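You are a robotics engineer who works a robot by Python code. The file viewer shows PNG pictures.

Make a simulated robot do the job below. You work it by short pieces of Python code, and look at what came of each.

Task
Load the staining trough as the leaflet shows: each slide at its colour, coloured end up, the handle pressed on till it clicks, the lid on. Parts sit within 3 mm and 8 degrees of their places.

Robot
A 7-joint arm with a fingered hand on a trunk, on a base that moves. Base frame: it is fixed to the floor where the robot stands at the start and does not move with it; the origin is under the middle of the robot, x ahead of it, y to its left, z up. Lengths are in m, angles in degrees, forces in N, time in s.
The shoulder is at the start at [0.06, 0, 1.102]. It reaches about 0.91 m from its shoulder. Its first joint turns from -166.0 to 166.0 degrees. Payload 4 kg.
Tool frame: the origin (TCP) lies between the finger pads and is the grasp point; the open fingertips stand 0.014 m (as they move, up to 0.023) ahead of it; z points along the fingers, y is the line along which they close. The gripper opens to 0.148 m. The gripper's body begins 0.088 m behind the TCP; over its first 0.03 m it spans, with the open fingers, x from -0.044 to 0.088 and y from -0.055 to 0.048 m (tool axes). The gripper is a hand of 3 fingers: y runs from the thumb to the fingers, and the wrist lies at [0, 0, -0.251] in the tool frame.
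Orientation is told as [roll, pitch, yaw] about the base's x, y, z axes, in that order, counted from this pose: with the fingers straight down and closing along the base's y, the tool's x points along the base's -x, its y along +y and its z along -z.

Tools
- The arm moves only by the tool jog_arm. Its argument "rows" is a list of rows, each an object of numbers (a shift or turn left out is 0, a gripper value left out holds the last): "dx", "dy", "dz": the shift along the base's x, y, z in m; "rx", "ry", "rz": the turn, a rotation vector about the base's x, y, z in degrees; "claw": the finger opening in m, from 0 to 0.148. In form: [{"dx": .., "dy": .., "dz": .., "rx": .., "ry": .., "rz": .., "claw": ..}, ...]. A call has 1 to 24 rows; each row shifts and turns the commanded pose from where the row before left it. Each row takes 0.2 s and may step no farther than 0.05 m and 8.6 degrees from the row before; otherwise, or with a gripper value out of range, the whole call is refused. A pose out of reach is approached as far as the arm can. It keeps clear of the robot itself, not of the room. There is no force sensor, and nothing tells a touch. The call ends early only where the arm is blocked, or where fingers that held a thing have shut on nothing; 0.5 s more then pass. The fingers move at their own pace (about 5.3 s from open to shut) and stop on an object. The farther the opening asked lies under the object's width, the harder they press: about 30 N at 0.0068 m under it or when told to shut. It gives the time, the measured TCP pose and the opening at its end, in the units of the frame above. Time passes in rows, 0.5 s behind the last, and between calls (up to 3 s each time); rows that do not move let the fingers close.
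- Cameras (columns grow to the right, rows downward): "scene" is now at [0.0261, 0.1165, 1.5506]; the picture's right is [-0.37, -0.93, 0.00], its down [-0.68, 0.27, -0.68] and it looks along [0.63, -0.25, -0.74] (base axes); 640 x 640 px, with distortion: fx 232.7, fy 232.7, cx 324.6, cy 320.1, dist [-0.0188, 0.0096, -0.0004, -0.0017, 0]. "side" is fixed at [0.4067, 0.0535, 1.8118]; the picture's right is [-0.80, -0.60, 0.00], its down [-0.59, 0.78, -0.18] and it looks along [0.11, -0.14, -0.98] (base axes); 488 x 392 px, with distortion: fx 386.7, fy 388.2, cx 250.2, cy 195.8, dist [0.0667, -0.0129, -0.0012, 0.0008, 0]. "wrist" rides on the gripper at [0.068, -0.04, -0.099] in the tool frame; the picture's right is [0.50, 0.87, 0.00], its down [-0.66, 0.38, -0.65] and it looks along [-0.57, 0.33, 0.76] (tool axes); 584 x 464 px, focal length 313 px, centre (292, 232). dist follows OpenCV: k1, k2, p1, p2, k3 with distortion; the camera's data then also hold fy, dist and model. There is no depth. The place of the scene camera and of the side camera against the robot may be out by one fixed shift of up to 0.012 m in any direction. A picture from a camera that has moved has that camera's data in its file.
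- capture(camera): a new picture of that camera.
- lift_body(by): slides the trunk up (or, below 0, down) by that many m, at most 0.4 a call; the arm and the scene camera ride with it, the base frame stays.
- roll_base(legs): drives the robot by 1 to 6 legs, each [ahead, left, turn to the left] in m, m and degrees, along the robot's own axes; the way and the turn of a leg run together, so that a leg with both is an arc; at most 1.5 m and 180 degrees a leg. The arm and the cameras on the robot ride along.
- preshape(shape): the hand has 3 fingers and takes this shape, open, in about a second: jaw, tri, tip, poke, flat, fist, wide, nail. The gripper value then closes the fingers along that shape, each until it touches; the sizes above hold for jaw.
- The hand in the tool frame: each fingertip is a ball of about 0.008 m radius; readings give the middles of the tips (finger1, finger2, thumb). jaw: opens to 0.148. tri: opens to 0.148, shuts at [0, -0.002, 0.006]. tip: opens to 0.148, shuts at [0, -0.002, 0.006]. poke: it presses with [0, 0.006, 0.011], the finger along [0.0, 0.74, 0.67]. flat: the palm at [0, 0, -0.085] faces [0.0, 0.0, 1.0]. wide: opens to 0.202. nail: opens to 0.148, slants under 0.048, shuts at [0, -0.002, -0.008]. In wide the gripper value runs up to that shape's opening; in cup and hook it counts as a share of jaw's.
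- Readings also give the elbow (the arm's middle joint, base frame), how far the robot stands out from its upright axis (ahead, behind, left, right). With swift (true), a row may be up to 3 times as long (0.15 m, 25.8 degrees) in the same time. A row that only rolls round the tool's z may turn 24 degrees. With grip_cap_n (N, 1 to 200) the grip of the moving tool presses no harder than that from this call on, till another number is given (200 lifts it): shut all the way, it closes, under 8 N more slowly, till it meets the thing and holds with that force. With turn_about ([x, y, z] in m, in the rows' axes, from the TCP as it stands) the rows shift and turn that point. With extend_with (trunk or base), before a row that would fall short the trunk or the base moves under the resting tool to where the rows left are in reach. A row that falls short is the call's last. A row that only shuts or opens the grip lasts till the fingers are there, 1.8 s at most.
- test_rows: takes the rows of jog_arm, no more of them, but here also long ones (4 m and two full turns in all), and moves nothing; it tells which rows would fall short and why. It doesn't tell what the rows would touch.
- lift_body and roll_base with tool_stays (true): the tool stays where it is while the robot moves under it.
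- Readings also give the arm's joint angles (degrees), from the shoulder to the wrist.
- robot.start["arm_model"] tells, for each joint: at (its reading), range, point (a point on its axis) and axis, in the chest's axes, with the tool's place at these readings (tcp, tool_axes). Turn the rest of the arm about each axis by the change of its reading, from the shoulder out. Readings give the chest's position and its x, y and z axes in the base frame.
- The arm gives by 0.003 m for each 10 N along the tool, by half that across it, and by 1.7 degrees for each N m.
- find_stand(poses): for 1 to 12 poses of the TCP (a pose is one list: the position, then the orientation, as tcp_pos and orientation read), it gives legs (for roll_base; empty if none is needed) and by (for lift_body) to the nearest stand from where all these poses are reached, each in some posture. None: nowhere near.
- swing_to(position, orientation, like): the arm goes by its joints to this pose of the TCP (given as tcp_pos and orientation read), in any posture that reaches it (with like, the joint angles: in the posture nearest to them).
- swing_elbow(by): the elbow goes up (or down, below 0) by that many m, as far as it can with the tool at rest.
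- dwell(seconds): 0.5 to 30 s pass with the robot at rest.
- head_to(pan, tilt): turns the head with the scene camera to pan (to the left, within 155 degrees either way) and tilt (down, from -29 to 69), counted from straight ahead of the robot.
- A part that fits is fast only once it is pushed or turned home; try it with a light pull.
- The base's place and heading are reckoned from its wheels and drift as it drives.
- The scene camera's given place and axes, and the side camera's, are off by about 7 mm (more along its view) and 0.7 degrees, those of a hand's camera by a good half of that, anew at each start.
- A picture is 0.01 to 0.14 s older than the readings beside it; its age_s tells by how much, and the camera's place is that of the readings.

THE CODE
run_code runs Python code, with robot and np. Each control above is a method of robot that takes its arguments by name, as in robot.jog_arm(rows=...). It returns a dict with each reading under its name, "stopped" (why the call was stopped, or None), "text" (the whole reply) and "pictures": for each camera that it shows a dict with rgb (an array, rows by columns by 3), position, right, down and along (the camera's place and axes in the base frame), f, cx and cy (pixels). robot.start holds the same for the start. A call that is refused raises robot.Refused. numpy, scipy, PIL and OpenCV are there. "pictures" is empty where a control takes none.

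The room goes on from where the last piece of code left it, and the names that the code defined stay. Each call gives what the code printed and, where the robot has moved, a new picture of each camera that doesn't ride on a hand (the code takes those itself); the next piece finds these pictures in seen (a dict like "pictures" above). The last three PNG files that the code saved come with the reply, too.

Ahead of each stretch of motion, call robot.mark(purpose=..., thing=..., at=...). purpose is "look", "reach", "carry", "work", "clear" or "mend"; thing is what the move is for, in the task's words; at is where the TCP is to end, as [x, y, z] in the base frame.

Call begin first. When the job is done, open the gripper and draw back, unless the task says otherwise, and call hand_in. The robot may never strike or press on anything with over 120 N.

Request:
begin()

```text
The code runs in /workdir/runs/start0.
time_s: 0.0
tcp_pos: [0.2345, -0.2234, 1.0957]
orientation: [0.1, 0.0, 0.0]
opening: 0.1481
shape: jaw
fingertips: [[0.0717, 0.0421, 0.006], [-0.0711, 0.0407, 0.0059], [0.0009, -0.0821, 0.0066]]
joint angles: [30.9, -11.6, -18.2, 124.1, -3.9, 67.0, -137.2]
elbow: [0.0254, 0.0081, 1.4386]
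trunk travel left (down, up): [-0.537, 0.053]
robot x, y, heading: [0.0013, 0.0009, 0.0]
stands out: [0.318, 0.285, 0.312, 0.314]
chest position: [0.0003, -0.0007, 1.1021]
chest axes: [[1.0, 0.0, 0.0], [0.0, 1.0, 0.0], [0.0, 0.0, 1.0]]
head pan, tilt: [-21.8, 47.5]
at 0 s; pictures: scene, side
```

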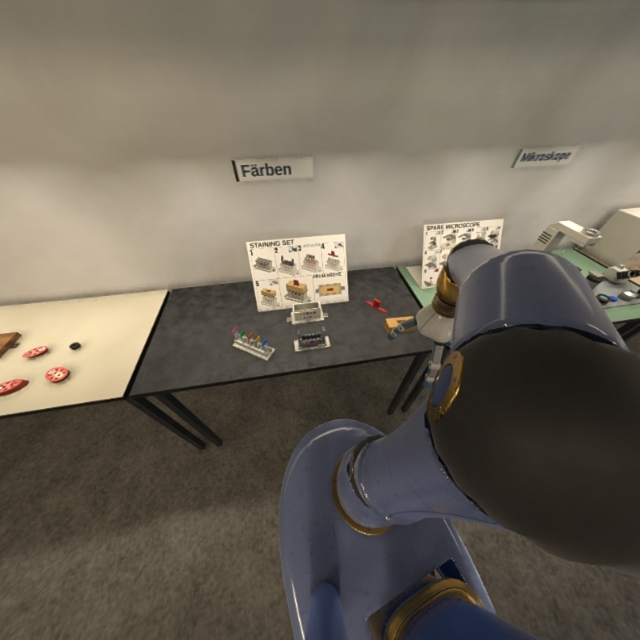

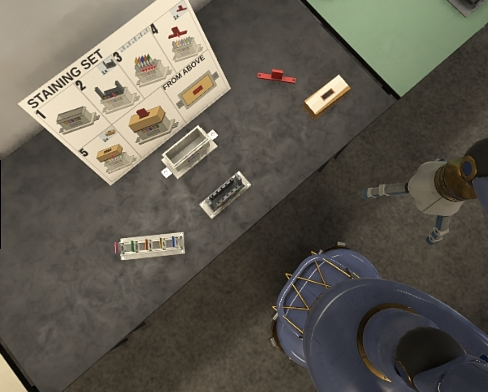

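```python
from PIL import Image
import cv2
print(robot.start.keys())
for k,v in robot.start.items():
    if k not in('pictures',): print(k, v)
for n,p in robot.start['pictures'].items():
    print(n,{k:v for k,v in p.items() if k!='rgb'})
def crop(p,box,s,name):
    im=Image.fromarray(np.asarray(p['rgb']).astype(np.uint8)).crop(box)
    im=im.resize((int(im.width*s),int(im.height*s)),Image.LANCZOS); im.save(name)
P=robot.start['pictures']
crop(P['side'],(0,0,250,200),5,'a.png')
crop(P['scene'],(220,220,430,380),6,'b.png')
r=robot.capture(camera='wrist')
print(r['text'])
Image.fromarray(r['pictures']['wrist']['rgb']).save('c.png')
```

```text
dict_keys(['stopped', 'text', 'time_s', 'tcp_pos', 'orientation', 'opening', 'shape', 'fingertips', 'joint angles', 'elbow', 'trunk travel left (down, up)', 'robot x, y, heading', 'stands out', 'chest position', 'chest axes', 'head pan, tilt', 'pictures', 'arm_model'])
stopped None
text time_s: 0.0
tcp_pos: [0.2345, -0.2234, 1.0957]
orientation: [0.1, 0.0, 0.0]
opening: 0.1481
shape: jaw
fingertips: [[0.0717, 0.0421, 0.006], [-0.0711, 0.0407, 0.0059], [0.0009, -0.0821, 0.0066]]
joint angles: [30.9, -11.6, -18.2, 124.1, -3.9, 67.0, -137.2]
elbow: [0.0254, 0.0081, 1.4386]
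trunk travel left (down, up): [-0.537, 0.053]
robot x, y, heading: [0.0013, 0.0009, 0.0]
stands out: [0.318, 0.285, 0.312, 0.314]
chest position: [0.0003, -0.0007, 1.1021]
chest axes: [[1.0, 0.0, 0.0], [0.0, 1.0, 0.0], [0.0, 0.0, 1.0]]
head pan, tilt: [-21.8, 47.5]
time_s 0.0
tcp_pos [0.2345, -0.2234, 1.0957]
orientation [0.1, 0.0, 0.0]
opening 0.1481
shape jaw
fingertips [[0.0717, 0.0421, 0.006], [-0.0711, 0.0407, 0.0059], [0.0009, -0.0821, 0.0066]]
joint angles [30.9, -11.6, -18.2, 124.1, -3.9, 67.0, -137.2]
elbow [0.0254, 0.0081, 1.4386]
trunk travel left (down, up) [-0.537, 0.053]
robot x, y, heading [0.0013, 0.0009, 0.0]
stands out [0.318, 0.285, 0.312, 0.314]
chest position [0.0003, -0.0007, 1.1021]
chest axes [[1.0, 0.0, 0.0], [0.0, 1.0, 0.0], [0.0, 0.0, 1.0]]
head pan, tilt [-21.8, 47.5]
arm_model {'at': [30.93, -11.64, -18.17, 124.14, -3.92, 66.98, -137.22], 'range': [[-164.0, 164.0], [-84.0, 118.0], [-147.0, 147.0], [2.0, 147.0], [-164.0, 164.0], [-115.0, 115.0], [-172.0, 172.0]], 'point': [[0.06, 0.0, -0.1617], [0.06, 0.0, 0.0002], [0.0426, 0.0104, 0.0991], [0.0251, 0.0076, 0.3369], [0.0976, -0.0744, 0.3299], [0.2351, -0.223, 0.2439], [0.2351, -0.223, 0.1739]], 'axis': [[0.0, 0.0, -1.0], [0.5141, 0.8578, 0.0], [-0.173, 0.1037, 0.9794], [0.7504, 0.658, 0.0629], [0.6251, -0.6755, -0.391], [0.734, 0.6792, 0.0], [0.0, 0.0, -1.0]], 'slides': [False, False, False, False, False, False, False], 'tcp': [0.2351, -0.223, -0.0067], 'tool_axes': [[-1.0, -0.0001, 0.0], [-0.0001, 1.0, 0.0], [0.0, 0.0, -1.0]]}
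scene {'position': array([0.0261, 0.1165, 1.5506]), 'right': array([-0.3719, -0.9283,  0.    ]), 'down': array([-0.6849,  0.2744, -0.675 ]), 'along': array([ 0.6266, -0.251 , -0.7378]), 'f': 232.7, 'cx': 324.6, 'cy': 320.1, 'fy': 232.7, 'dist': array([-0.0188,  0.0096, -0.0004, -0.0017,  0.    ]), 'model': 'radial', 'age_s': 0.033}
wrist {'position': array([ 0.1675, -0.2618,  1.194 ]), 'right': array([-4.998e-01,  8.662e-01, -1.000e-04]), 'down': array([0.6551, 0.3781, 0.654 ]), 'along': array([ 0.5665,  0.3267, -0.7564]), 'f': 312.8, 'cx': 292.0, 'cy': 232.0, 'age_s': 0.051}
side {'position': array([0.4067, 0.0535, 1.8118]), 'right': array([-0.7976, -0.6031,  0.    ]), 'down': array([-0.5935,  0.7849, -0.178 ]), 'along': array([ 0.1074, -0.142 , -0.984 ]), 'f': 386.7, 'cx': 250.2, 'cy': 195.8, 'fy': 388.2, 'dist': array([ 0.0667, -0.0129, -0.0012,  0.0008,  0.    ]), 'model': 'radial', 'age_s': 0.068}
taken
at 0 s; pictures: a.png, b.png, c.png
```

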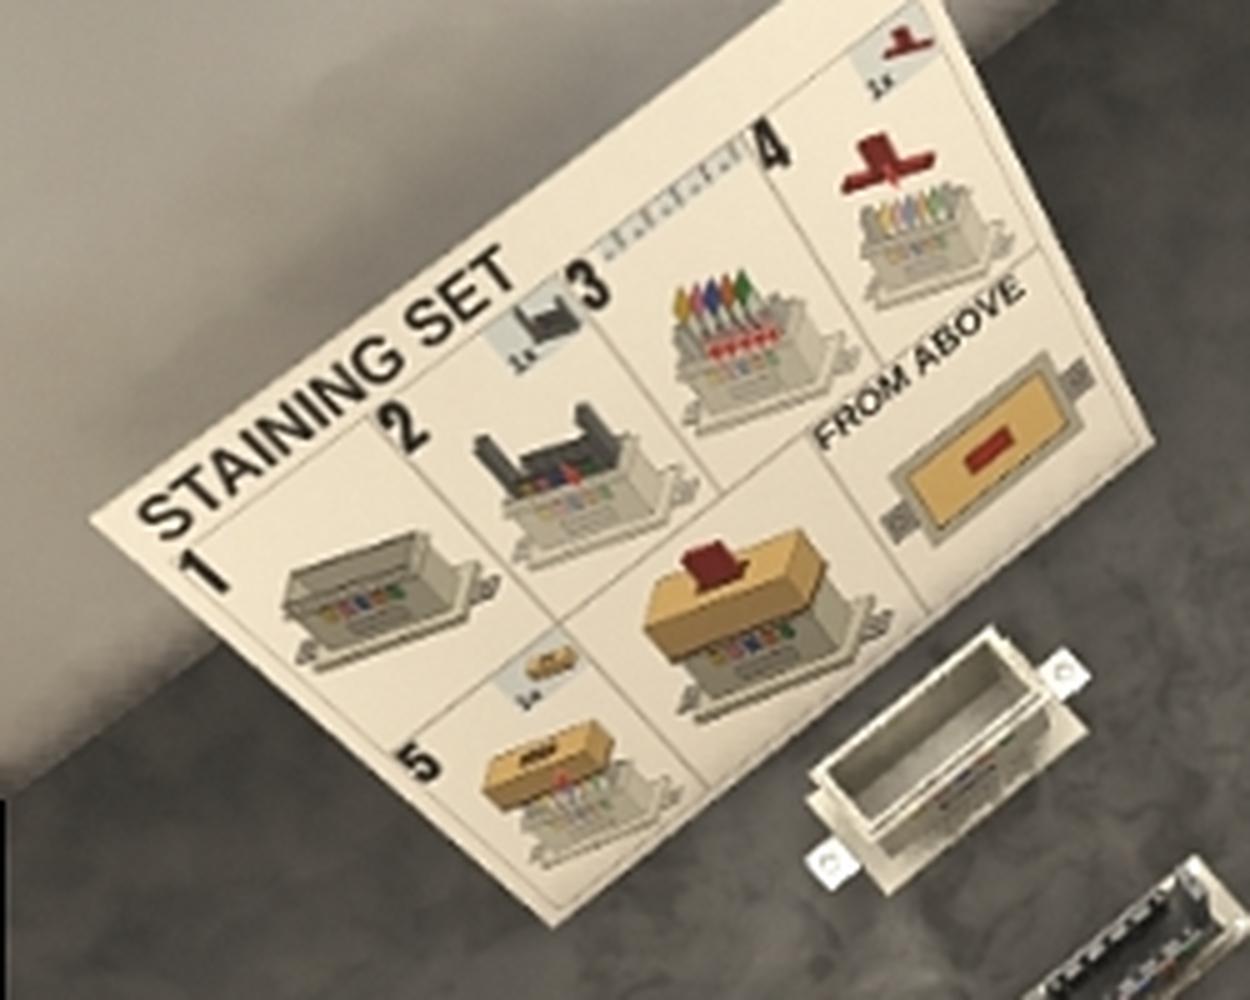

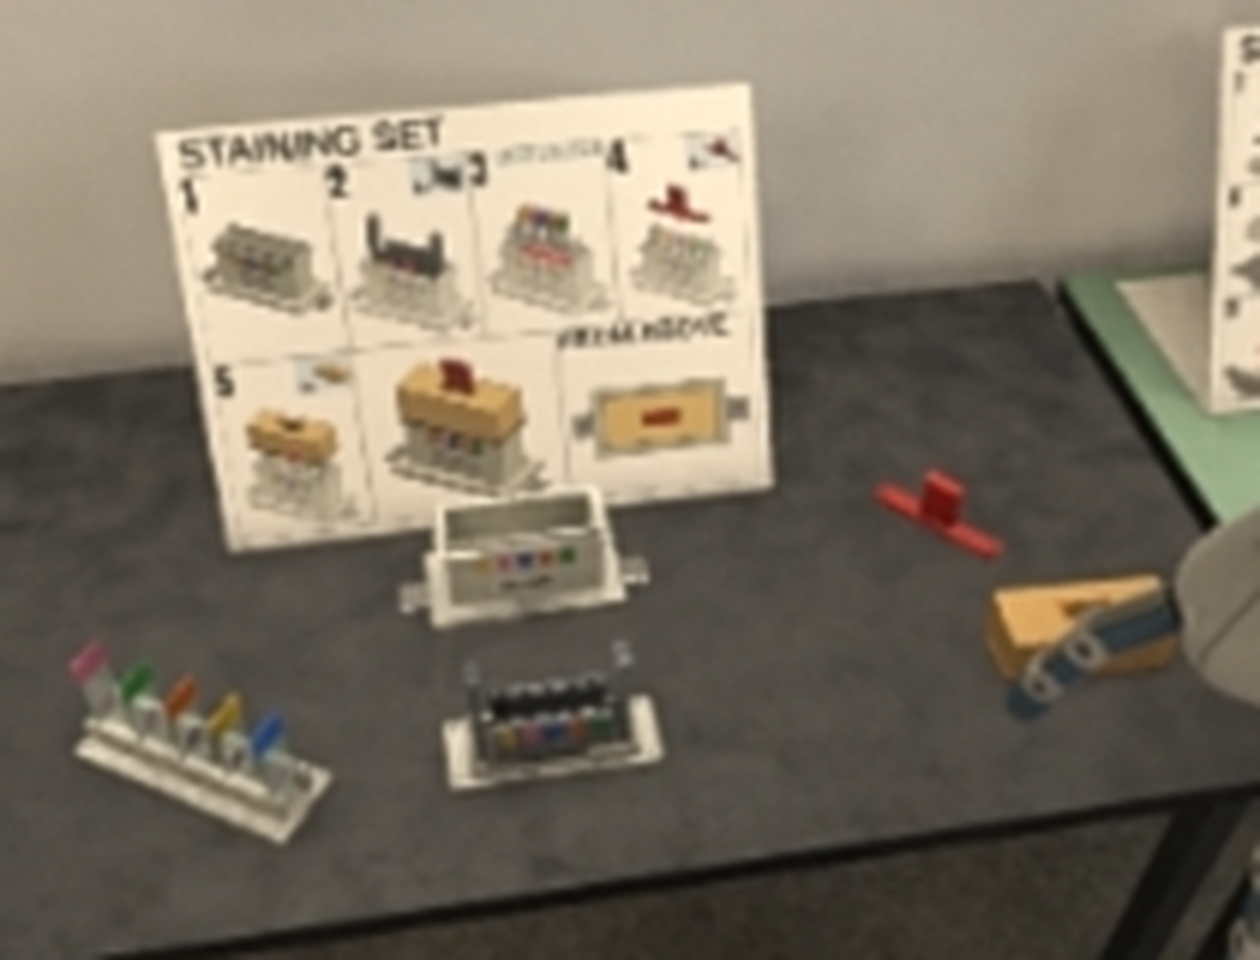

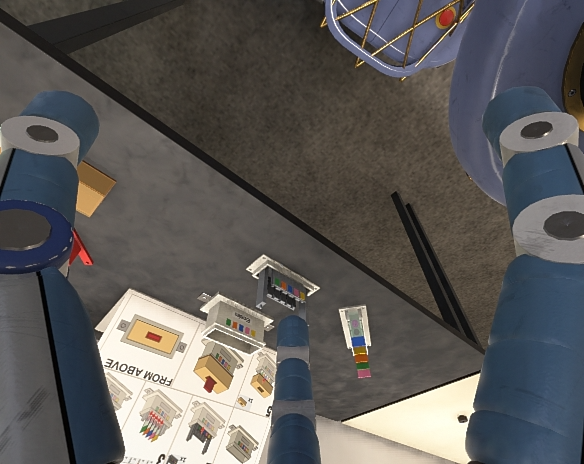

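```python
W0=r['pictures']['wrist']
crop(P['side'],(100,110,270,280),7,'a.png')
crop(P['side'],(240,50,370,130),8,'b.png')
crop(W0,(180,240,400,400),6,'c.png')
```

```text
at 0 s; pictures: a.png, b.png, c.png
```

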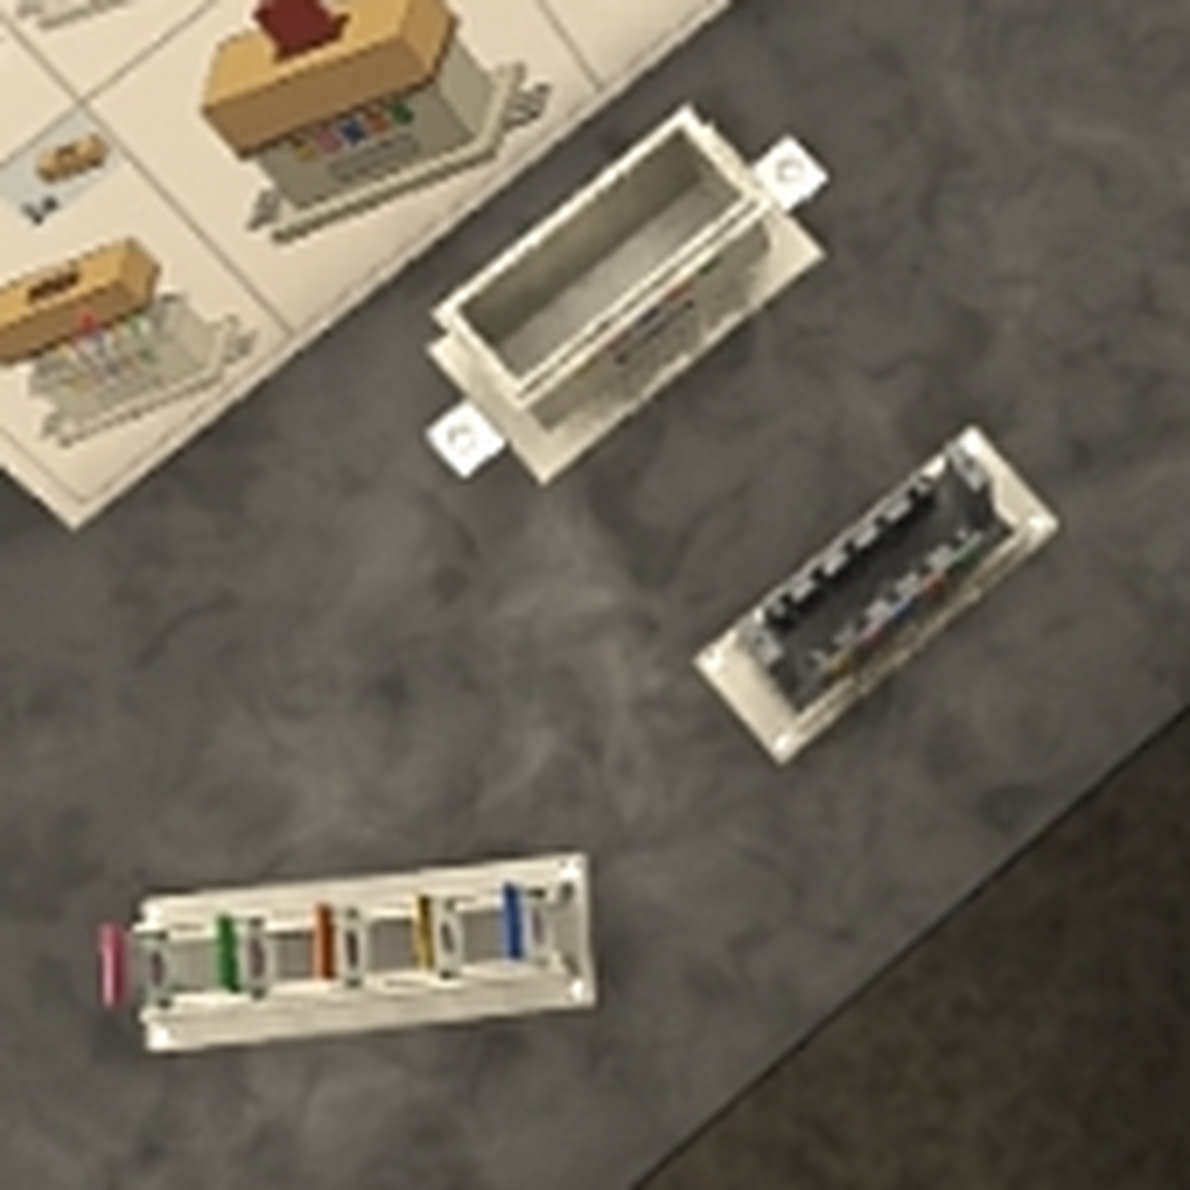

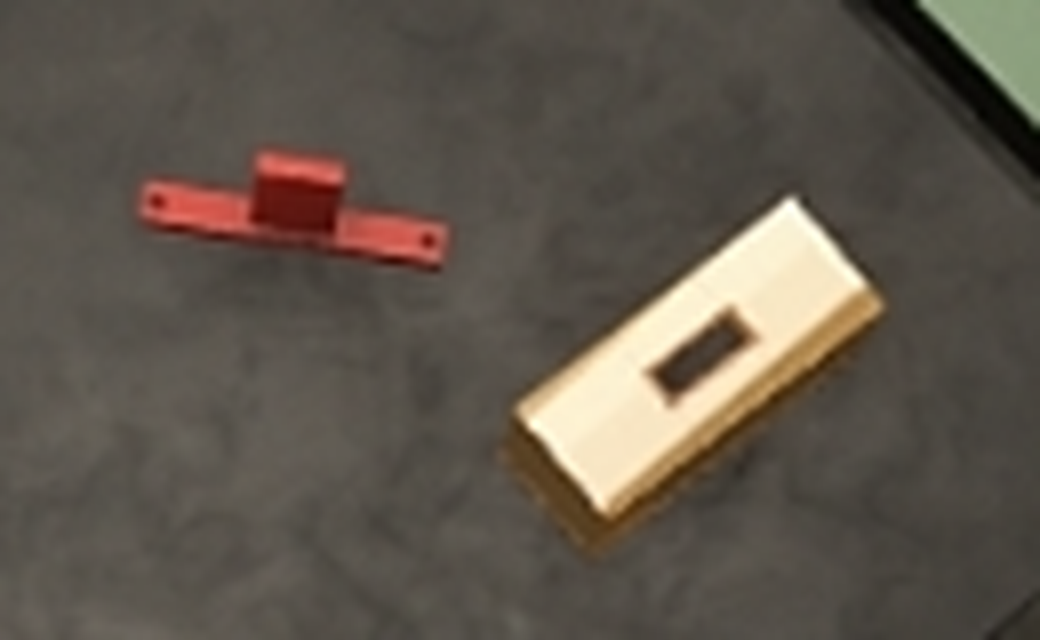

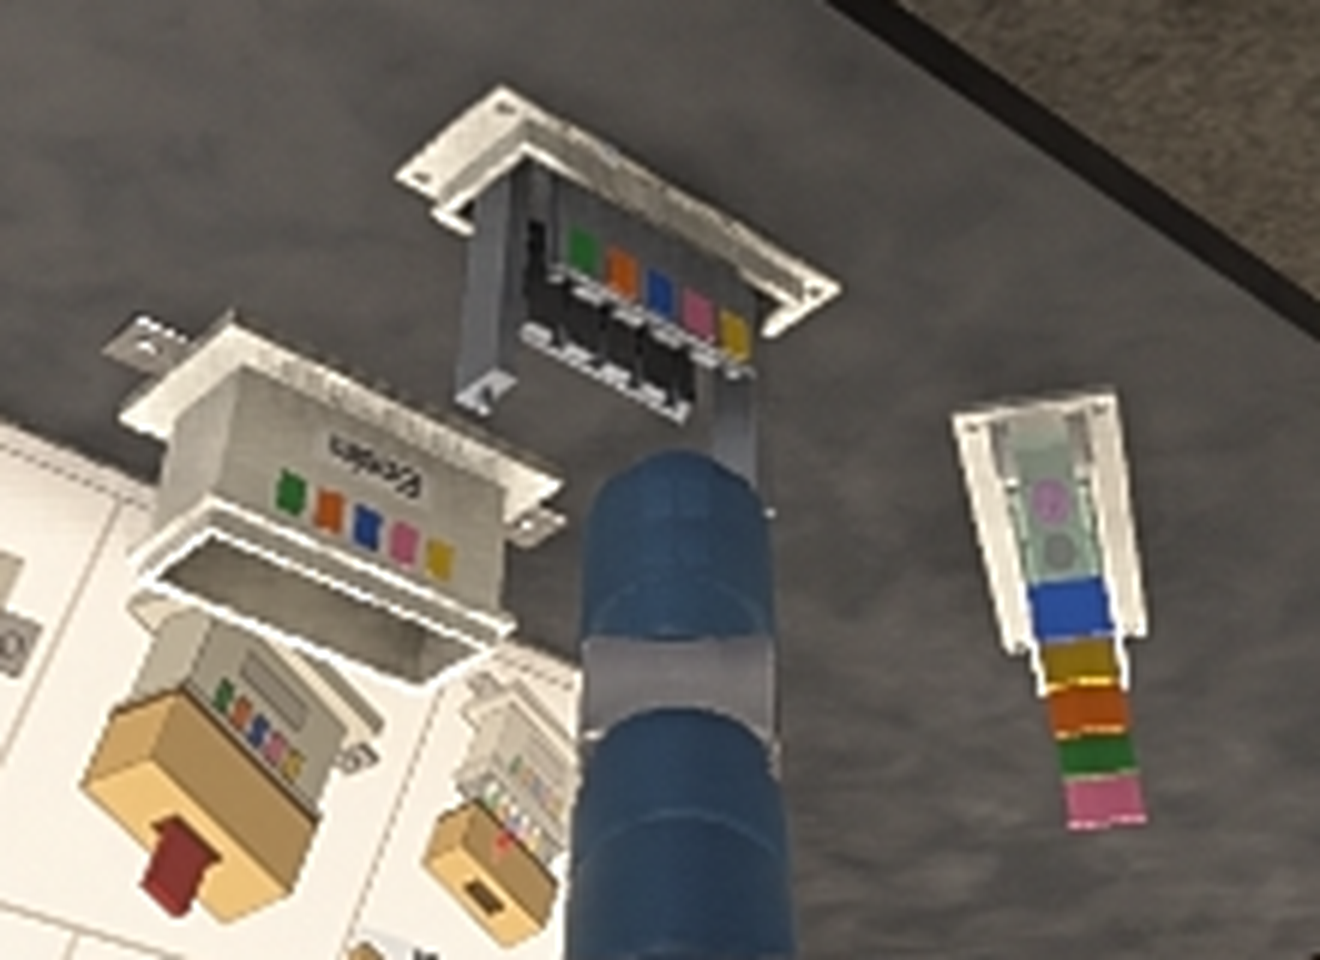

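```python
from scipy.spatial.transform import Rotation as Rot
from scipy.optimize import least_squares
np.set_printoptions(precision=4,suppress=True,linewidth=150)
def KD(p):
    K=np.array([[p['f'],0,p['cx']],[0,p.get('fy',p['f']),p['cy']],[0,0,1.]])
    return K,np.array(p.get('dist',np.zeros(5)),float)
def RC(p):
    R=np.array([p['right'],p['down'],p['along']],float)
    u,s,vt=np.linalg.svd(R); return u@vt
def ray(p,uv):
    K,D=KD(p)
    x=cv2.undistortPoints(np.array([[uv]],float),K,D)[0,0]
    d=RC(p).T@np.array([x[0],x[1],1]); return np.array(p['position'],float),d/np.linalg.norm(d)
def proj(p,X):
    K,D=KD(p); X=np.atleast_2d(np.array(X,float))
    Xc=(X-p['position'])@RC(p).T
    return cv2.projectPoints(Xc,np.zeros(3),np.zeros(3),K,D)[0][:,0]
def onz(p,uv,z):
    o,d=ray(p,uv); return o+d*(z-o[2])/d[2]
def tri(obs):
    A=np.zeros((3,3));b=np.zeros(3)
    for p,uv in obs:
        o,d=ray(p,uv); M=np.eye(3)-np.outer(d,d); A+=M;b+=M@o
    X=np.linalg.solve(A,b)
    return X,[ (proj(p,X)[0]-uv).round(1).tolist() for p,uv in obs]
def un(uv,box,s): return np.array([box[0]+uv[0]/s-0.5,box[1]+uv[1]/s-0.5])
S=lambda u,v:(P['side'],un((u,v),(100,110),7))
S2=lambda u,v:(P['side'],un((u,v),(240,50),8))
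S3=lambda u,v:(P['side'],un((u,v),(0,0),5))
Wc=lambda u,v:(W0,un((u,v),(180,240),6))
C=lambda u,v:(P['scene'],un((u,v),(220,220),6))
F={'tFL':[S(545,483),Wc(563,485),C(435,628)],'tFR':[S(825,255),Wc(232,315),C(628,597)],
'rFL':[S(781,765),Wc(842,288),C(451,790)],'rFR':[S(1060,522),Wc(502,87),C(663,760)],'rBR':[S(975,425),Wc(396,178),C(645,695)],
's1':[S(585,853),Wc(952,410),C(332,772)],'s2':[S(596,1003),Wc(1113,392),C(285,842)],
'pink':[S(106,965),Wc(1106,824),C(84,655)],'blue':[S(510,920),Wc(1073,640),C(265,726)],
'postR':[S(965,463),Wc(485,390),C(622,655)],
'trimBR':[S(688,105),Wc(135,585),C(598,487)],'trimBL':[S(440,315),Wc(420,688),C(437,503)],
'hL':[S2(142,198),C(877,490)],'hR':[S2(447,243),C(1000,550)],'htop':[S2(302,165),C(946,480)],
'lidBL':[S2(515,410),C(993,592)],'lidBR':[S2(793,197),C(1158,576)],'lidFL':[S2(603,515),C(1018,645)],
'leafBL':[S3(553,928),C(230,551)],'leafBR':[S3(1155,440),C(773,486)],'leafTL':[S3(90,518),C(157,132)]}
for k,o in F.items(): print(k,*tri(o))
```

```text
tFL [ 0.6969 -0.0049  0.8036] [[-0.9, 2.7], [-0.7, -1.4], [0.8, -1.4]]
tFR [ 0.6697 -0.1425  0.8026] [[-0.9, 1.6], [-0.7, -0.4], [0.7, -0.5]]
rFL [0.5598 0.0253 0.7987] [[-0.8, 2.7], [-1.0, -1.1], [0.9, -1.2]]
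rFR [ 0.5326 -0.1125  0.7973] [[-0.8, 2.6], [-1.0, -1.6], [0.6, -1.4]]
rBR [ 0.5831 -0.1225  0.8001] [[-1.4, 2.1], [-0.5, -0.8], [1.2, -0.9]]
s1 [0.5976 0.0947 0.8008] [[-0.9, 2.6], [-1.5, -0.0], [1.0, -0.5]]
s2 [0.5585 0.1351 0.8011] [[-0.5, 2.9], [-1.4, -0.8], [0.8, -1.2]]
pink [0.6876 0.2192 0.8796] [[-1.1, 3.2], [-0.7, -1.1], [1.3, -1.2]]
blue [0.5877 0.1253 0.8815] [[-0.8, 3.1], [-1.1, -1.1], [1.1, -1.3]]
postR [ 0.562  -0.0956  0.8807] [[-0.9, 2.5], [-0.6, -1.8], [0.8, -1.5]]
trimBR [ 0.7247 -0.1415  0.8698] [[-1.0, 2.7], [-0.8, -1.5], [0.7, -1.3]]
trimBL [ 0.7503 -0.0288  0.8655] [[-1.1, 1.4], [-0.2, -0.3], [0.8, -0.4]]
hL [ 0.7136 -0.3777  0.7889] [[-1.6, 1.3], [1.2, -0.3]]
hR [ 0.6169 -0.4294  0.7914] [[-1.2, 0.9], [0.9, -0.2]]
htop [ 0.664  -0.4021  0.8332] [[-1.3, 1.0], [1.0, -0.2]]
lidBL [ 0.5568 -0.379   0.8243] [[-1.3, 1.0], [1.0, -0.2]]
lidBR [ 0.5258 -0.4974  0.8246] [[-1.1, 0.7], [0.8, -0.2]]
lidFL [ 0.5118 -0.371   0.8178] [[-0.9, 0.6], [0.7, -0.1]]
leafBL [0.8356 0.1156 0.79  ] [[-1.7, 1.7], [1.4, -0.2]]
leafBR [ 0.7501 -0.3021  0.7875] [[-1.4, 1.1], [1.0, -0.2]]
leafTL [0.9799 0.0831 1.0566] [[-2.3, 1.9], [1.4, -0.1]]
at 0 s; pictures: none, as the robot has not moved
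```

```python
for uv in [(66,390),(200,270),(300,186),(398,98)]: print('edge',onz(P['side'],uv,0.79))
for uv in [(128,398),(430,351)]: print('edge sc',onz(P['scene'],uv,0.79))
for uv in [(345,243),(300,255),(272,320)]: print('wheel',onz(P['side'],uv,0.1),onz(P['side'],uv,0.2))
for uv in [(200,447),(220,443),(390,413),(405,410)]: print('leg',onz(P['scene'],uv,0.0))
poses=[[0.562,-0.096,0.88,0,0,-11],[0.72,-0.08,0.88,0,0,-11],[0.72,-0.08,1.0,0,0,-11],[0.688,0.22,0.88,0,0,-47],[0.688,0.22,1.0,0,0,-47],[0.664,-0.40,0.82,0,0,28],[0.52,-0.435,0.81,0,0,75],[0.72,-0.08,0.9,0,0,79]]
print(robot.find_stand(poses=poses)['text'])
crop(P['side'],(250,130,488,392),4,'a.png')
crop(W0,(80,280,300,464),6,'b.png')
Image.open('b.png').rotate(180).save('b.png')
```

```text
edge [0.5864 0.5511 0.79  ]
edge [0.5046 0.1396 0.79  ]
edge [ 0.4273 -0.1961  0.79  ]
edge [ 0.3569 -0.5596  0.79  ]
edge sc [0.5865 0.6124 0.79  ]
edge sc [ 0.3619 -0.4691  0.79  ]
wheel [ 0.136  -0.2768  0.1   ] [ 0.1518 -0.2575  0.2   ]
wheel [ 0.2622 -0.1158  0.1   ] [ 0.2706 -0.1059  0.2   ]
wheel [0.1994 0.1751 0.1   ] [0.2115 0.168  0.2   ]
leg [0.6564 0.6746 0.    ]
leg [0.6348 0.5601 0.    ]
leg [ 0.4049 -0.5037  0.    ]
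leg [ 0.3841 -0.6081  0.    ]
legs: [[0.225, -0.075, 0.0]]
by: 0.0
at 0 s; pictures: scene, side, a.png, b.png
```

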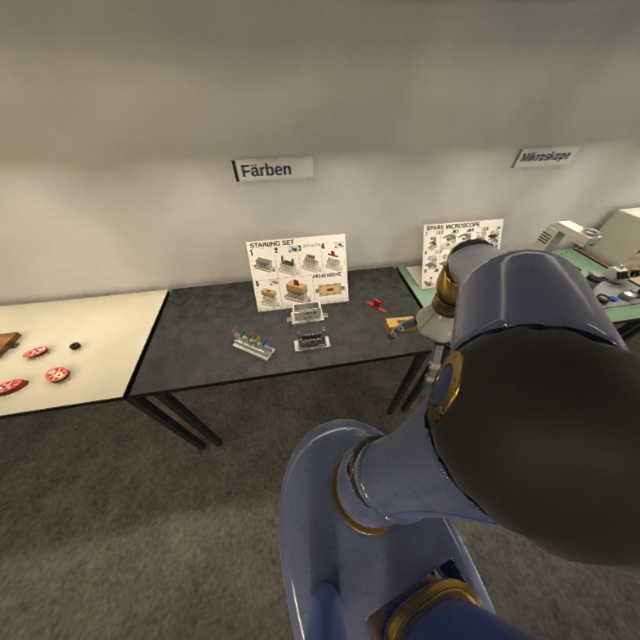

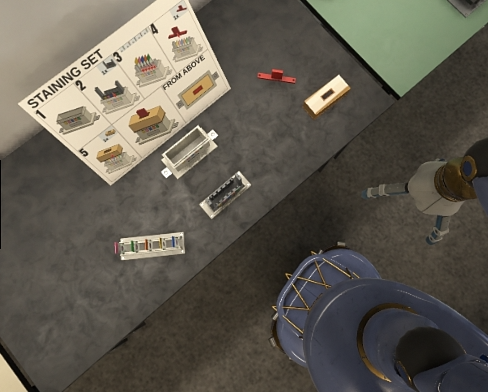

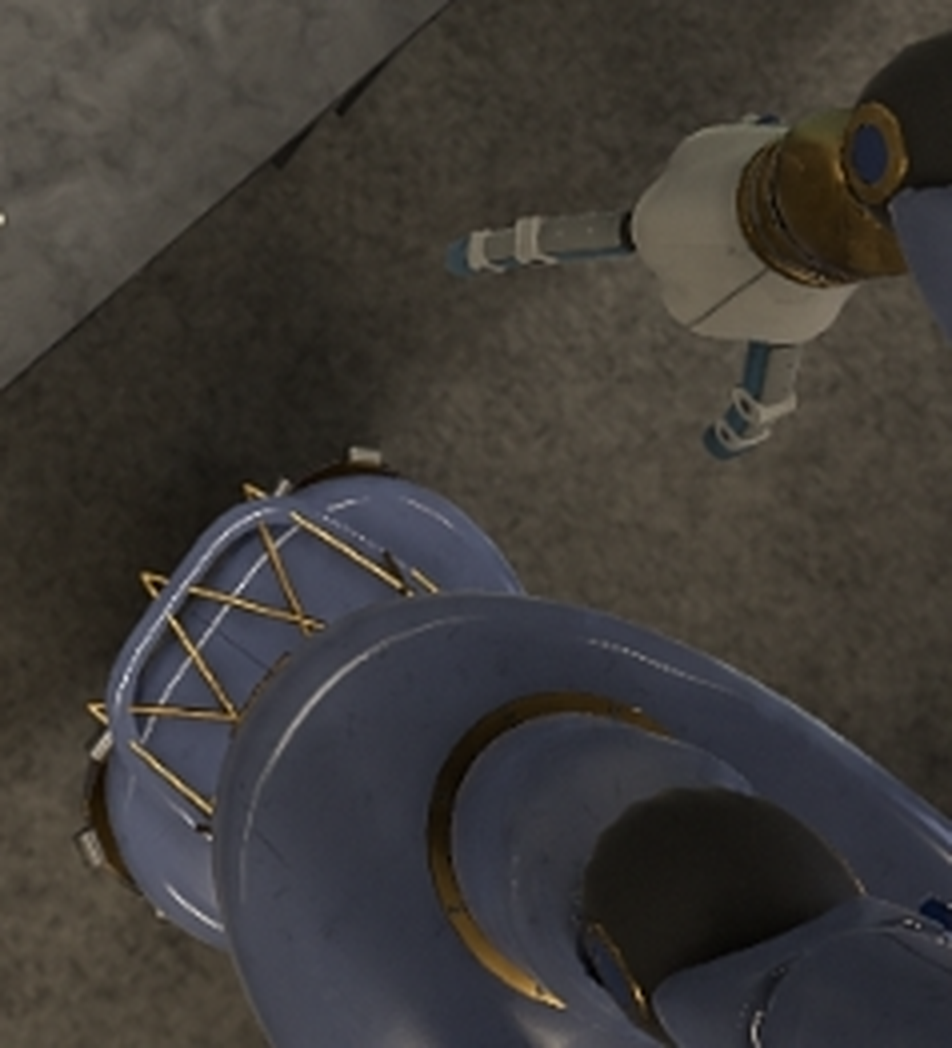

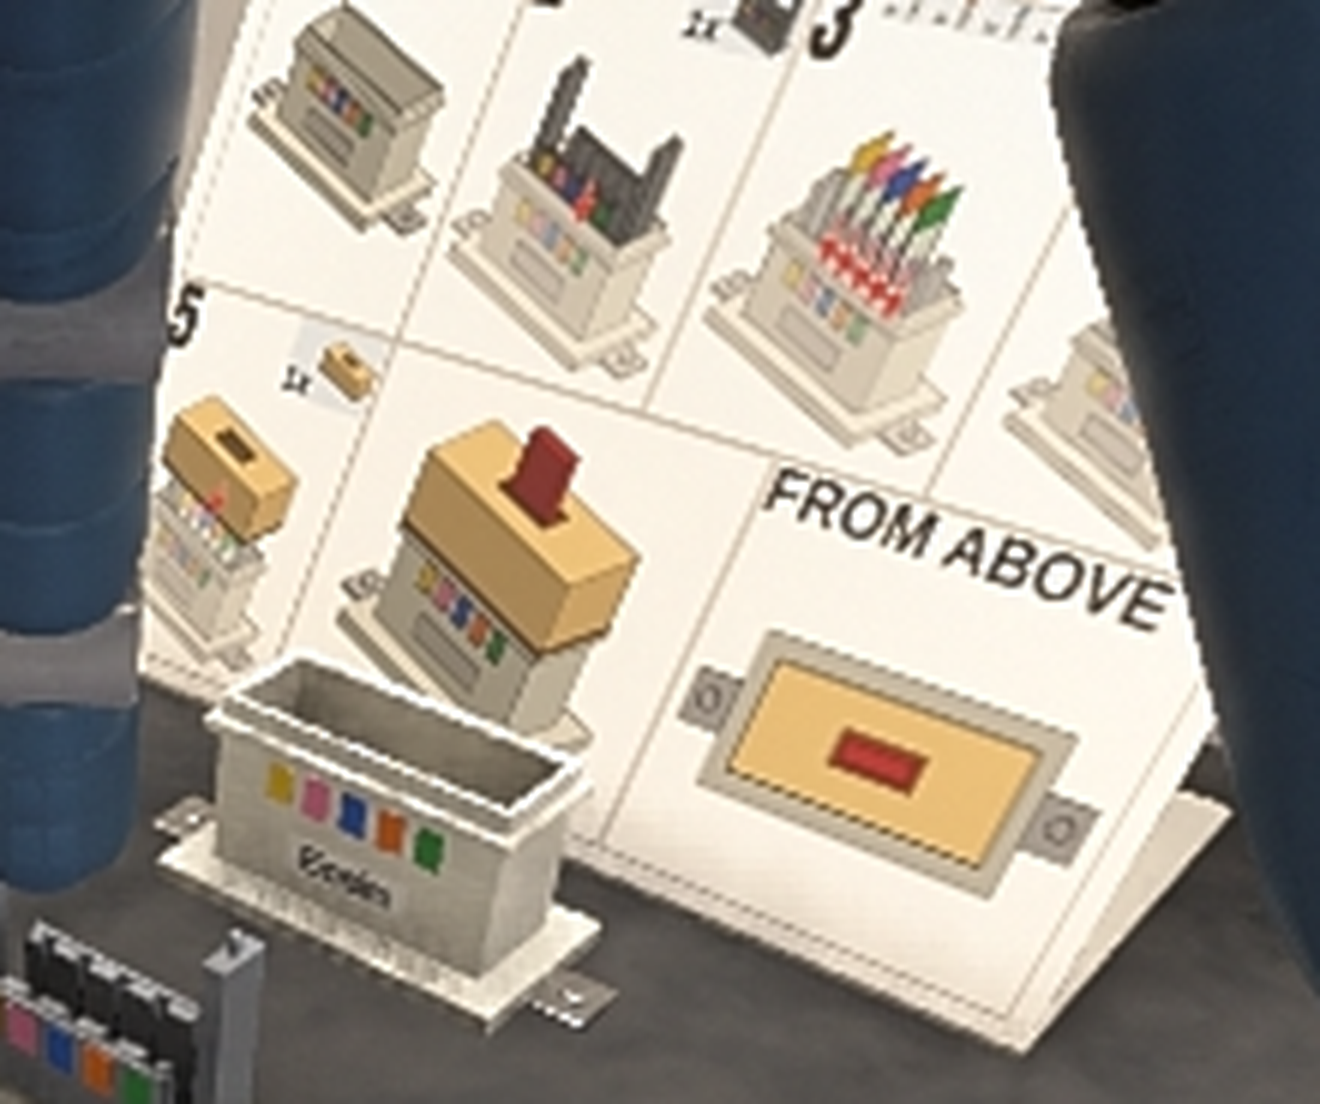

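```python
for uv in [(215,870),(230,740),(290,655),(380,605),(480,592)]:
    q=un(uv,(250,130),4); print(onz(P['side'],q,0.92),onz(P['side'],q,0.82))
for uv in [(281,500),(295,448),(320,425),(345,419),(380,431)]: print('sc',onz(P['scene'],uv,0.92),onz(P['scene'],uv,0.85))
AM=robot.start['arm_model']
R0=np.diag([-1.,1,-1])
def ori2R(o): return Rot.from_euler('xyz',o,degrees=True).as_matrix()@R0
def R2ori(R): return Rot.from_matrix(R@R0).as_euler('xyz',degrees=True)
def fk(q):
    R=np.eye(3);t=np.zeros(3)
    for i in range(7):
        a=np.array(AM['axis'][i]);a/=np.linalg.norm(a);p=np.array(AM['point'][i])
        Ri=Rot.from_rotvec(a*np.radians(q[i]-AM['at'][i])).as_matrix()
        t=t+R@(p-Ri@p);R=R@Ri
    return R@np.array(AM['tcp'])+t, R@np.array(AM['tool_axes']).T
def ik(pos,o,chest,q0):
    lo,hi=np.array(AM['range']).T
    def f(q):
        p,R=fk(q); return np.r_[(p+chest-pos)*1000,Rot.from_matrix(R@ori2R(o).T).as_rotvec()*300,(q-q0)*0.005,q[2]*0.01]
    s=least_squares(f,np.clip(q0,lo+1,hi-1),bounds=(lo,hi)); return s.x.round(0),np.abs(s.fun[:6]).max().round(2)
for ch in [(0.18,-0.07,1.102)]:
    for p in poses+[[0.52,-0.435,0.81,0,0,-15],[0.52,-0.435,0.81,0,0,-105],[0.72,-0.08,0.9,0,0,-101],[0.664,-0.40,0.82,0,0,-152],[0.664,-0.40,0.82,0,0,-62]]:
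        print(p,*ik(np.array(p[:3]),p[3:],np.array(ch),np.array(AM['at'])))
```

```text
[0.212  0.1204 0.92  ] [0.1902 0.1279 0.82  ]
[0.2442 0.0608 0.92  ] [0.2259 0.0617 0.82  ]
[0.2437 0.0038 0.92  ] [ 0.2255 -0.0018  0.82  ]
[ 0.2194 -0.0488  0.92  ] [ 0.1984 -0.0603  0.82  ]
[ 0.1793 -0.0884  0.92  ] [ 0.1538 -0.1043  0.82  ]
sc [0.1071 0.185  0.92  ] [0.1161 0.1926 0.85  ]
sc [0.1939 0.1272 0.92  ] [0.2125 0.1283 0.85  ]
sc [0.2219 0.0508 0.92  ] [0.2436 0.0435 0.85  ]
sc [ 0.2114 -0.0162  0.92  ] [ 0.232 -0.031  0.85 ]
sc [ 0.1502 -0.0868  0.92  ] [ 0.164  -0.1094  0.85  ]
[0.562, -0.096, 0.88, 0, 0, -11] [  1.  20.  -4. 134.   3.  26. -87.] 0.0
[0.72, -0.08, 0.88, 0, 0, -11] [ -2.  38.  -5. 100.   4.  42. -83.] 0.0
[0.72, -0.08, 1.0, 0, 0, -11] [ -1.  27.  -3.  94.   1.  59. -81.] 0.0
[0.688, 0.22, 0.88, 0, 0, -47] [-38.  45.  -8.  85.   7.  50. -15.] 0.0
[0.688, 0.22, 1.0, 0, 0, -47] [-36.  36.  -5.  80.   3.  65. -12.] 0.0
[0.664, -0.4, 0.82, 0, 0, 28] [  38.   52.   -0.   84.    1.   44. -156.] 0.0
[0.52, -0.435, 0.81, 0, 0, 75] [  90.   59.   52.  105.  -62.   50. -172.] 0.01
[0.72, -0.08, 0.9, 0, 0, 79] [   4.   36.    4.   99.   -3.   45. -167.] 0.0
[0.52, -0.435, 0.81, 0, 0, -15] [  49.   44.   -5.  105.    6.   31. -133.] 0.0
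[0.52, -0.435, 0.81, 0, 0, -105] [ 41.  45. -15. 105.  20.  33. -54.] 0.0
[0.72, -0.08, 0.9, 0, 0, -101] [ -8.  36. -13.  99.  11.  45.   2.] 0.0
[0.664, -0.4, 0.82, 0, 0, -152] [ 26.  54. -18.  84.  21.  45.  10.] 0.0
[0.664, -0.4, 0.82, 0, 0, -62] [ 32.  53. -10.  84.  11.  44. -73.] 0.0
at 0 s; pictures: none, as the robot has not moved
```

```python
robot.mark(purpose='reach',thing='slide rack',at=[0.41,-0.293,1.096])
r=robot.roll_base(legs=[[0.175,-0.07,0]])
print(r['text'])
last=r
VIEWS=[]
def snap(tag,save='w.png',n=4,s=2):
    ims=[]
    for i in range(n):
        c=robot.capture(camera='wrist'); p=c['pictures']['wrist']; ims.append(p['rgb'].astype(float))
    p=dict(p); p['rgb']=np.mean(ims,0).round().astype(np.uint8); p['tag']=tag
    p['tcp']=np.array(last['tcp_pos']);p['ori']=np.array(last['orientation']);p['tips']=np.array(last['fingertips']);p['q']=np.array(last['joint angles'])
    VIEWS.append(p)
    if save: Image.fromarray(p['rgb']).resize((584*s,464*s),Image.LANCZOS).save(save)
    print('view',len(VIEWS)-1,tag,p['position'],p['right'],p['along'],'noise',np.std(ims[0]-ims[-1]).round(2))
    return p
snap('after drive')
```

```text
time_s: 1.9
tcp_pos: [0.4078, -0.2987, 1.0958]
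orientation: [0.0, 0.0, -0.6]
opening: 0.1481
shape: jaw
fingertips: [[0.0717, 0.0421, 0.006], [-0.0711, 0.0407, 0.0059], [0.0009, -0.0821, 0.0066]]
joint angles: [30.9, -11.6, -18.2, 124.1, -3.9, 67.0, -137.2]
elbow: [0.1995, -0.0639, 1.4397]
trunk travel left (down, up): [-0.537, 0.053]
robot x, y, heading: [0.1764, -0.0749, -0.6]
stands out: [0.317, 0.336, 0.319, 0.321]
chest position: [0.1759, -0.0711, 1.1022]
chest axes: [[0.9999, -0.0104, 0.0004], [0.0104, 0.9999, 0.0001], [-0.0004, -0.0001, 1.0]]
head pan, tilt: [-21.8, 47.5]
view 0 after drive [ 0.3407 -0.3358  1.1935] [-0.4911  0.8711 -0.0003] [ 0.5696  0.3209 -0.7568] noise 2.02
at 2 s; pictures: scene, side, w.png
```

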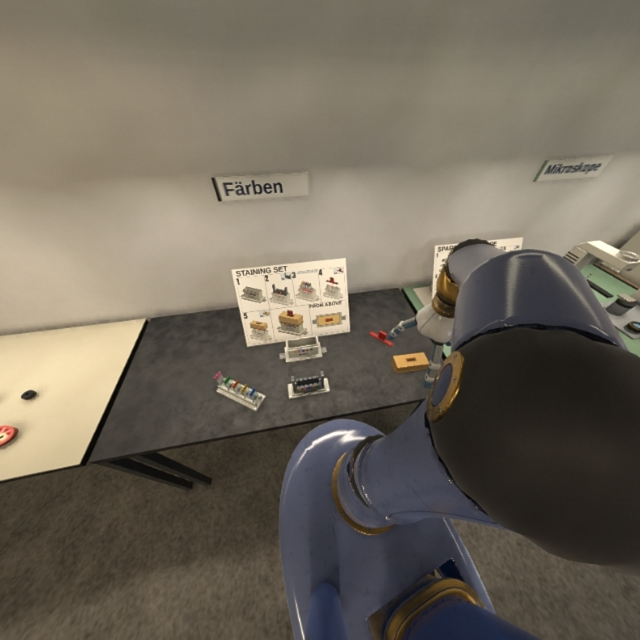

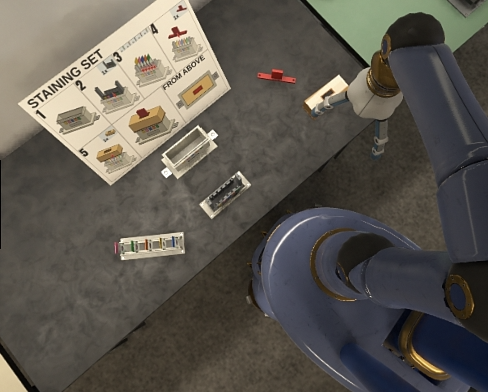

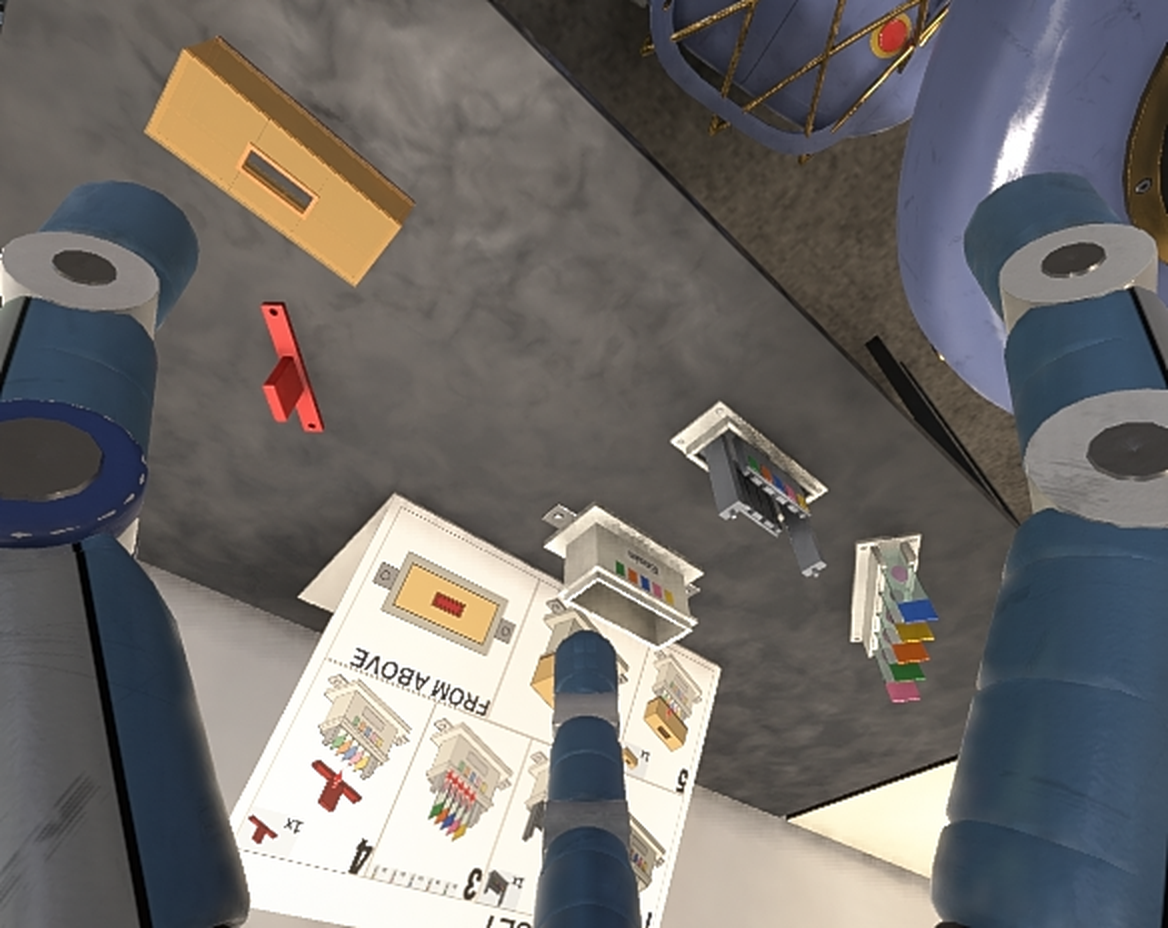

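```python
CMD={'p':np.array([0.4078,-0.2987,1.0958]),'R':ori2R([0,0,-0.6]),'claw':0.148}
LOG=[]
def mkrows(pts,Rs,claws):
    rows=[];p=CMD['p'];R=CMD['R']
    for q,Q,c in zip(pts,Rs,claws):
        d=q-p;w=Rot.from_matrix(Q@R.T).as_rotvec(degrees=True)
        row=dict(dx=float(d[0]),dy=float(d[1]),dz=float(d[2]),rx=float(w[0]),ry=float(w[1]),rz=float(w[2]))
        if c is not None: row['claw']=float(c)
        rows.append(row);p=q;R=Q
    return rows
def run(pts,Rs,claws,**kw):
    global last
    rows=mkrows(pts,Rs,claws)
    last=robot.jog_arm(rows=rows,**kw)
    CMD['p']=np.array(pts[-1]);CMD['R']=Rs[-1]
    for c in claws:
        if c is not None: CMD['claw']=c
    LOG.append((dict(CMD),{k:v for k,v in last.items() if k!='pictures'}))
    print('t',last['time_s'],'stopped',last['stopped'],'| cmd',CMD['p'],R2ori(CMD['R']).round(2),'| read',last['tcp_pos'],last['orientation'],'open',last['opening'])
    print('  tips',last['fingertips'],'q',last['joint angles'],'chest',last['chest position'])
    if last['stopped']: print(last['text'])
    return last
def asR(o):
    if o is None: return CMD['R']
    o=np.array(o,float)
    return o if o.shape==(3,3) else ori2R(o)
def line(p,o=None,n=6,claw=None,ease=True,**kw):
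    p=np.array(p,float);R1=asR(o);w=Rot.from_matrix(R1@CMD['R'].T).as_rotvec()
    t=np.arange(1,n+1)/n
    s=(0.5*t+0.5*(3*t**2-2*t**3)) if ease else t
    pts=[CMD['p']+(p-CMD['p'])*a for a in s];Rs=[Rot.from_rotvec(w*a).as_matrix()@CMD['R'] for a in s]
    return run(pts,Rs,[claw]+[None]*(n-1),**kw)
_snap=snap
def snap(tag,**kw):
    p=_snap(tag,**kw); p['cmd']=dict(CMD); return p
VIEWS[0]['cmd']=dict(CMD)
robot.mark(purpose='reach',thing='slide rack',at=[0.53,-0.14,0.975])
line([0.53,-0.14,0.975],[0,0,-8],n=8,claw=0.11)
snap('way to rack');
```

```text
t 4.0 stopped None | cmd [ 0.53  -0.14   0.975] [ 0.  0. -8.] | read [0.5317, -0.1383, 0.9745] [0.0, -0.1, -7.9] open 0.1085
  tips [[0.0544, 0.0309, 0.0059], [-0.0548, 0.0318, 0.006], [-0.0002, -0.0631, 0.0054]] q [15.0, 3.1, 3.0, 133.7, -0.1, 43.1, -94.7] chest [0.1759, -0.0709, 1.1022]
view 1 way to rack [ 0.4582 -0.169   1.0739] [-0.3772  0.9262 -0.0001] [ 0.6082  0.2476 -0.7542] noise 1.1
at 4 s; pictures: scene, side, w.png
```

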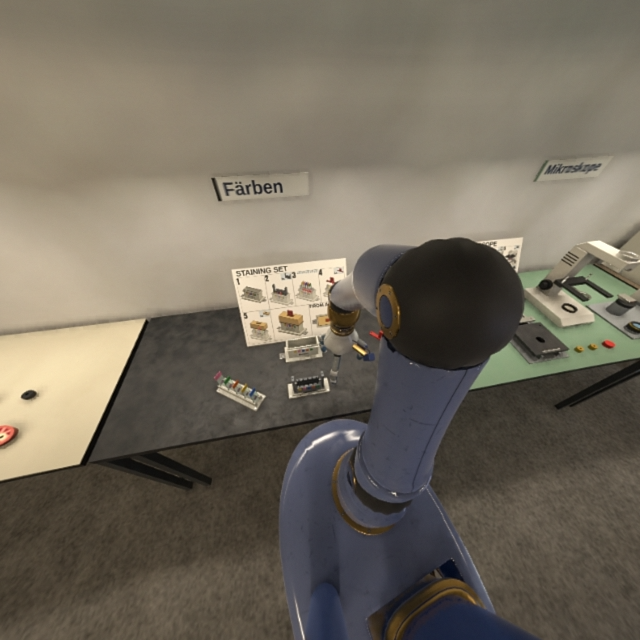

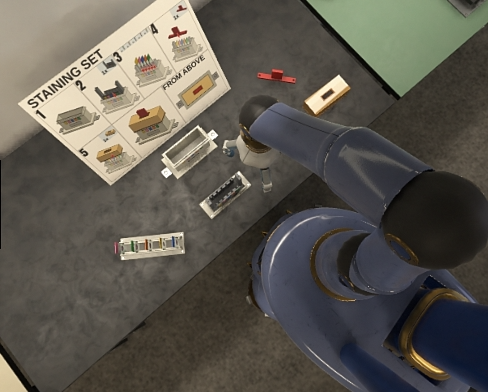

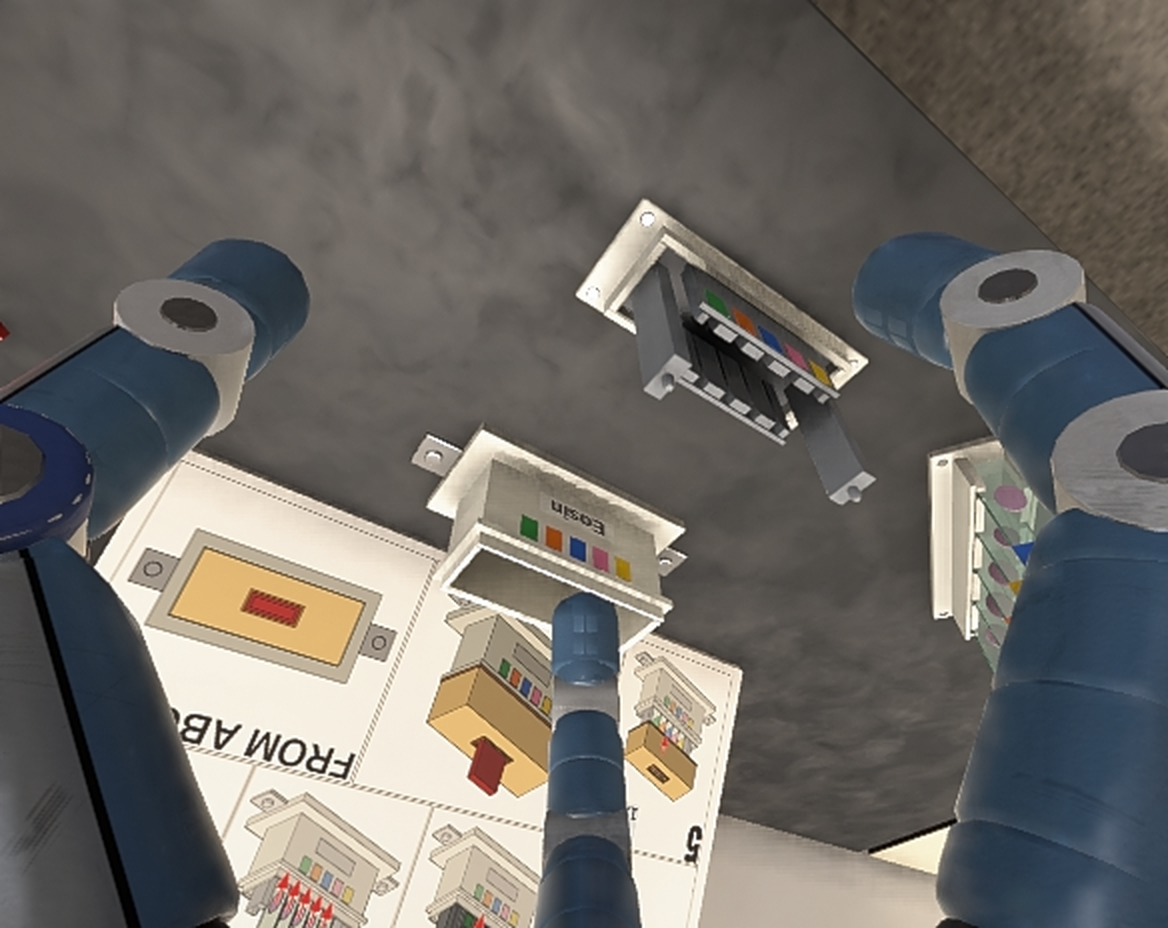

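```python
V=VIEWS
crop(V[1],(280,90,450,260),7,'a.png')
crop(V[1],(200,200,360,340),8,'b.png')
crop(V[0],(260,190,430,330),8,'c.png')
```

```text
at 4 s; pictures: a.png, b.png, c.png
```

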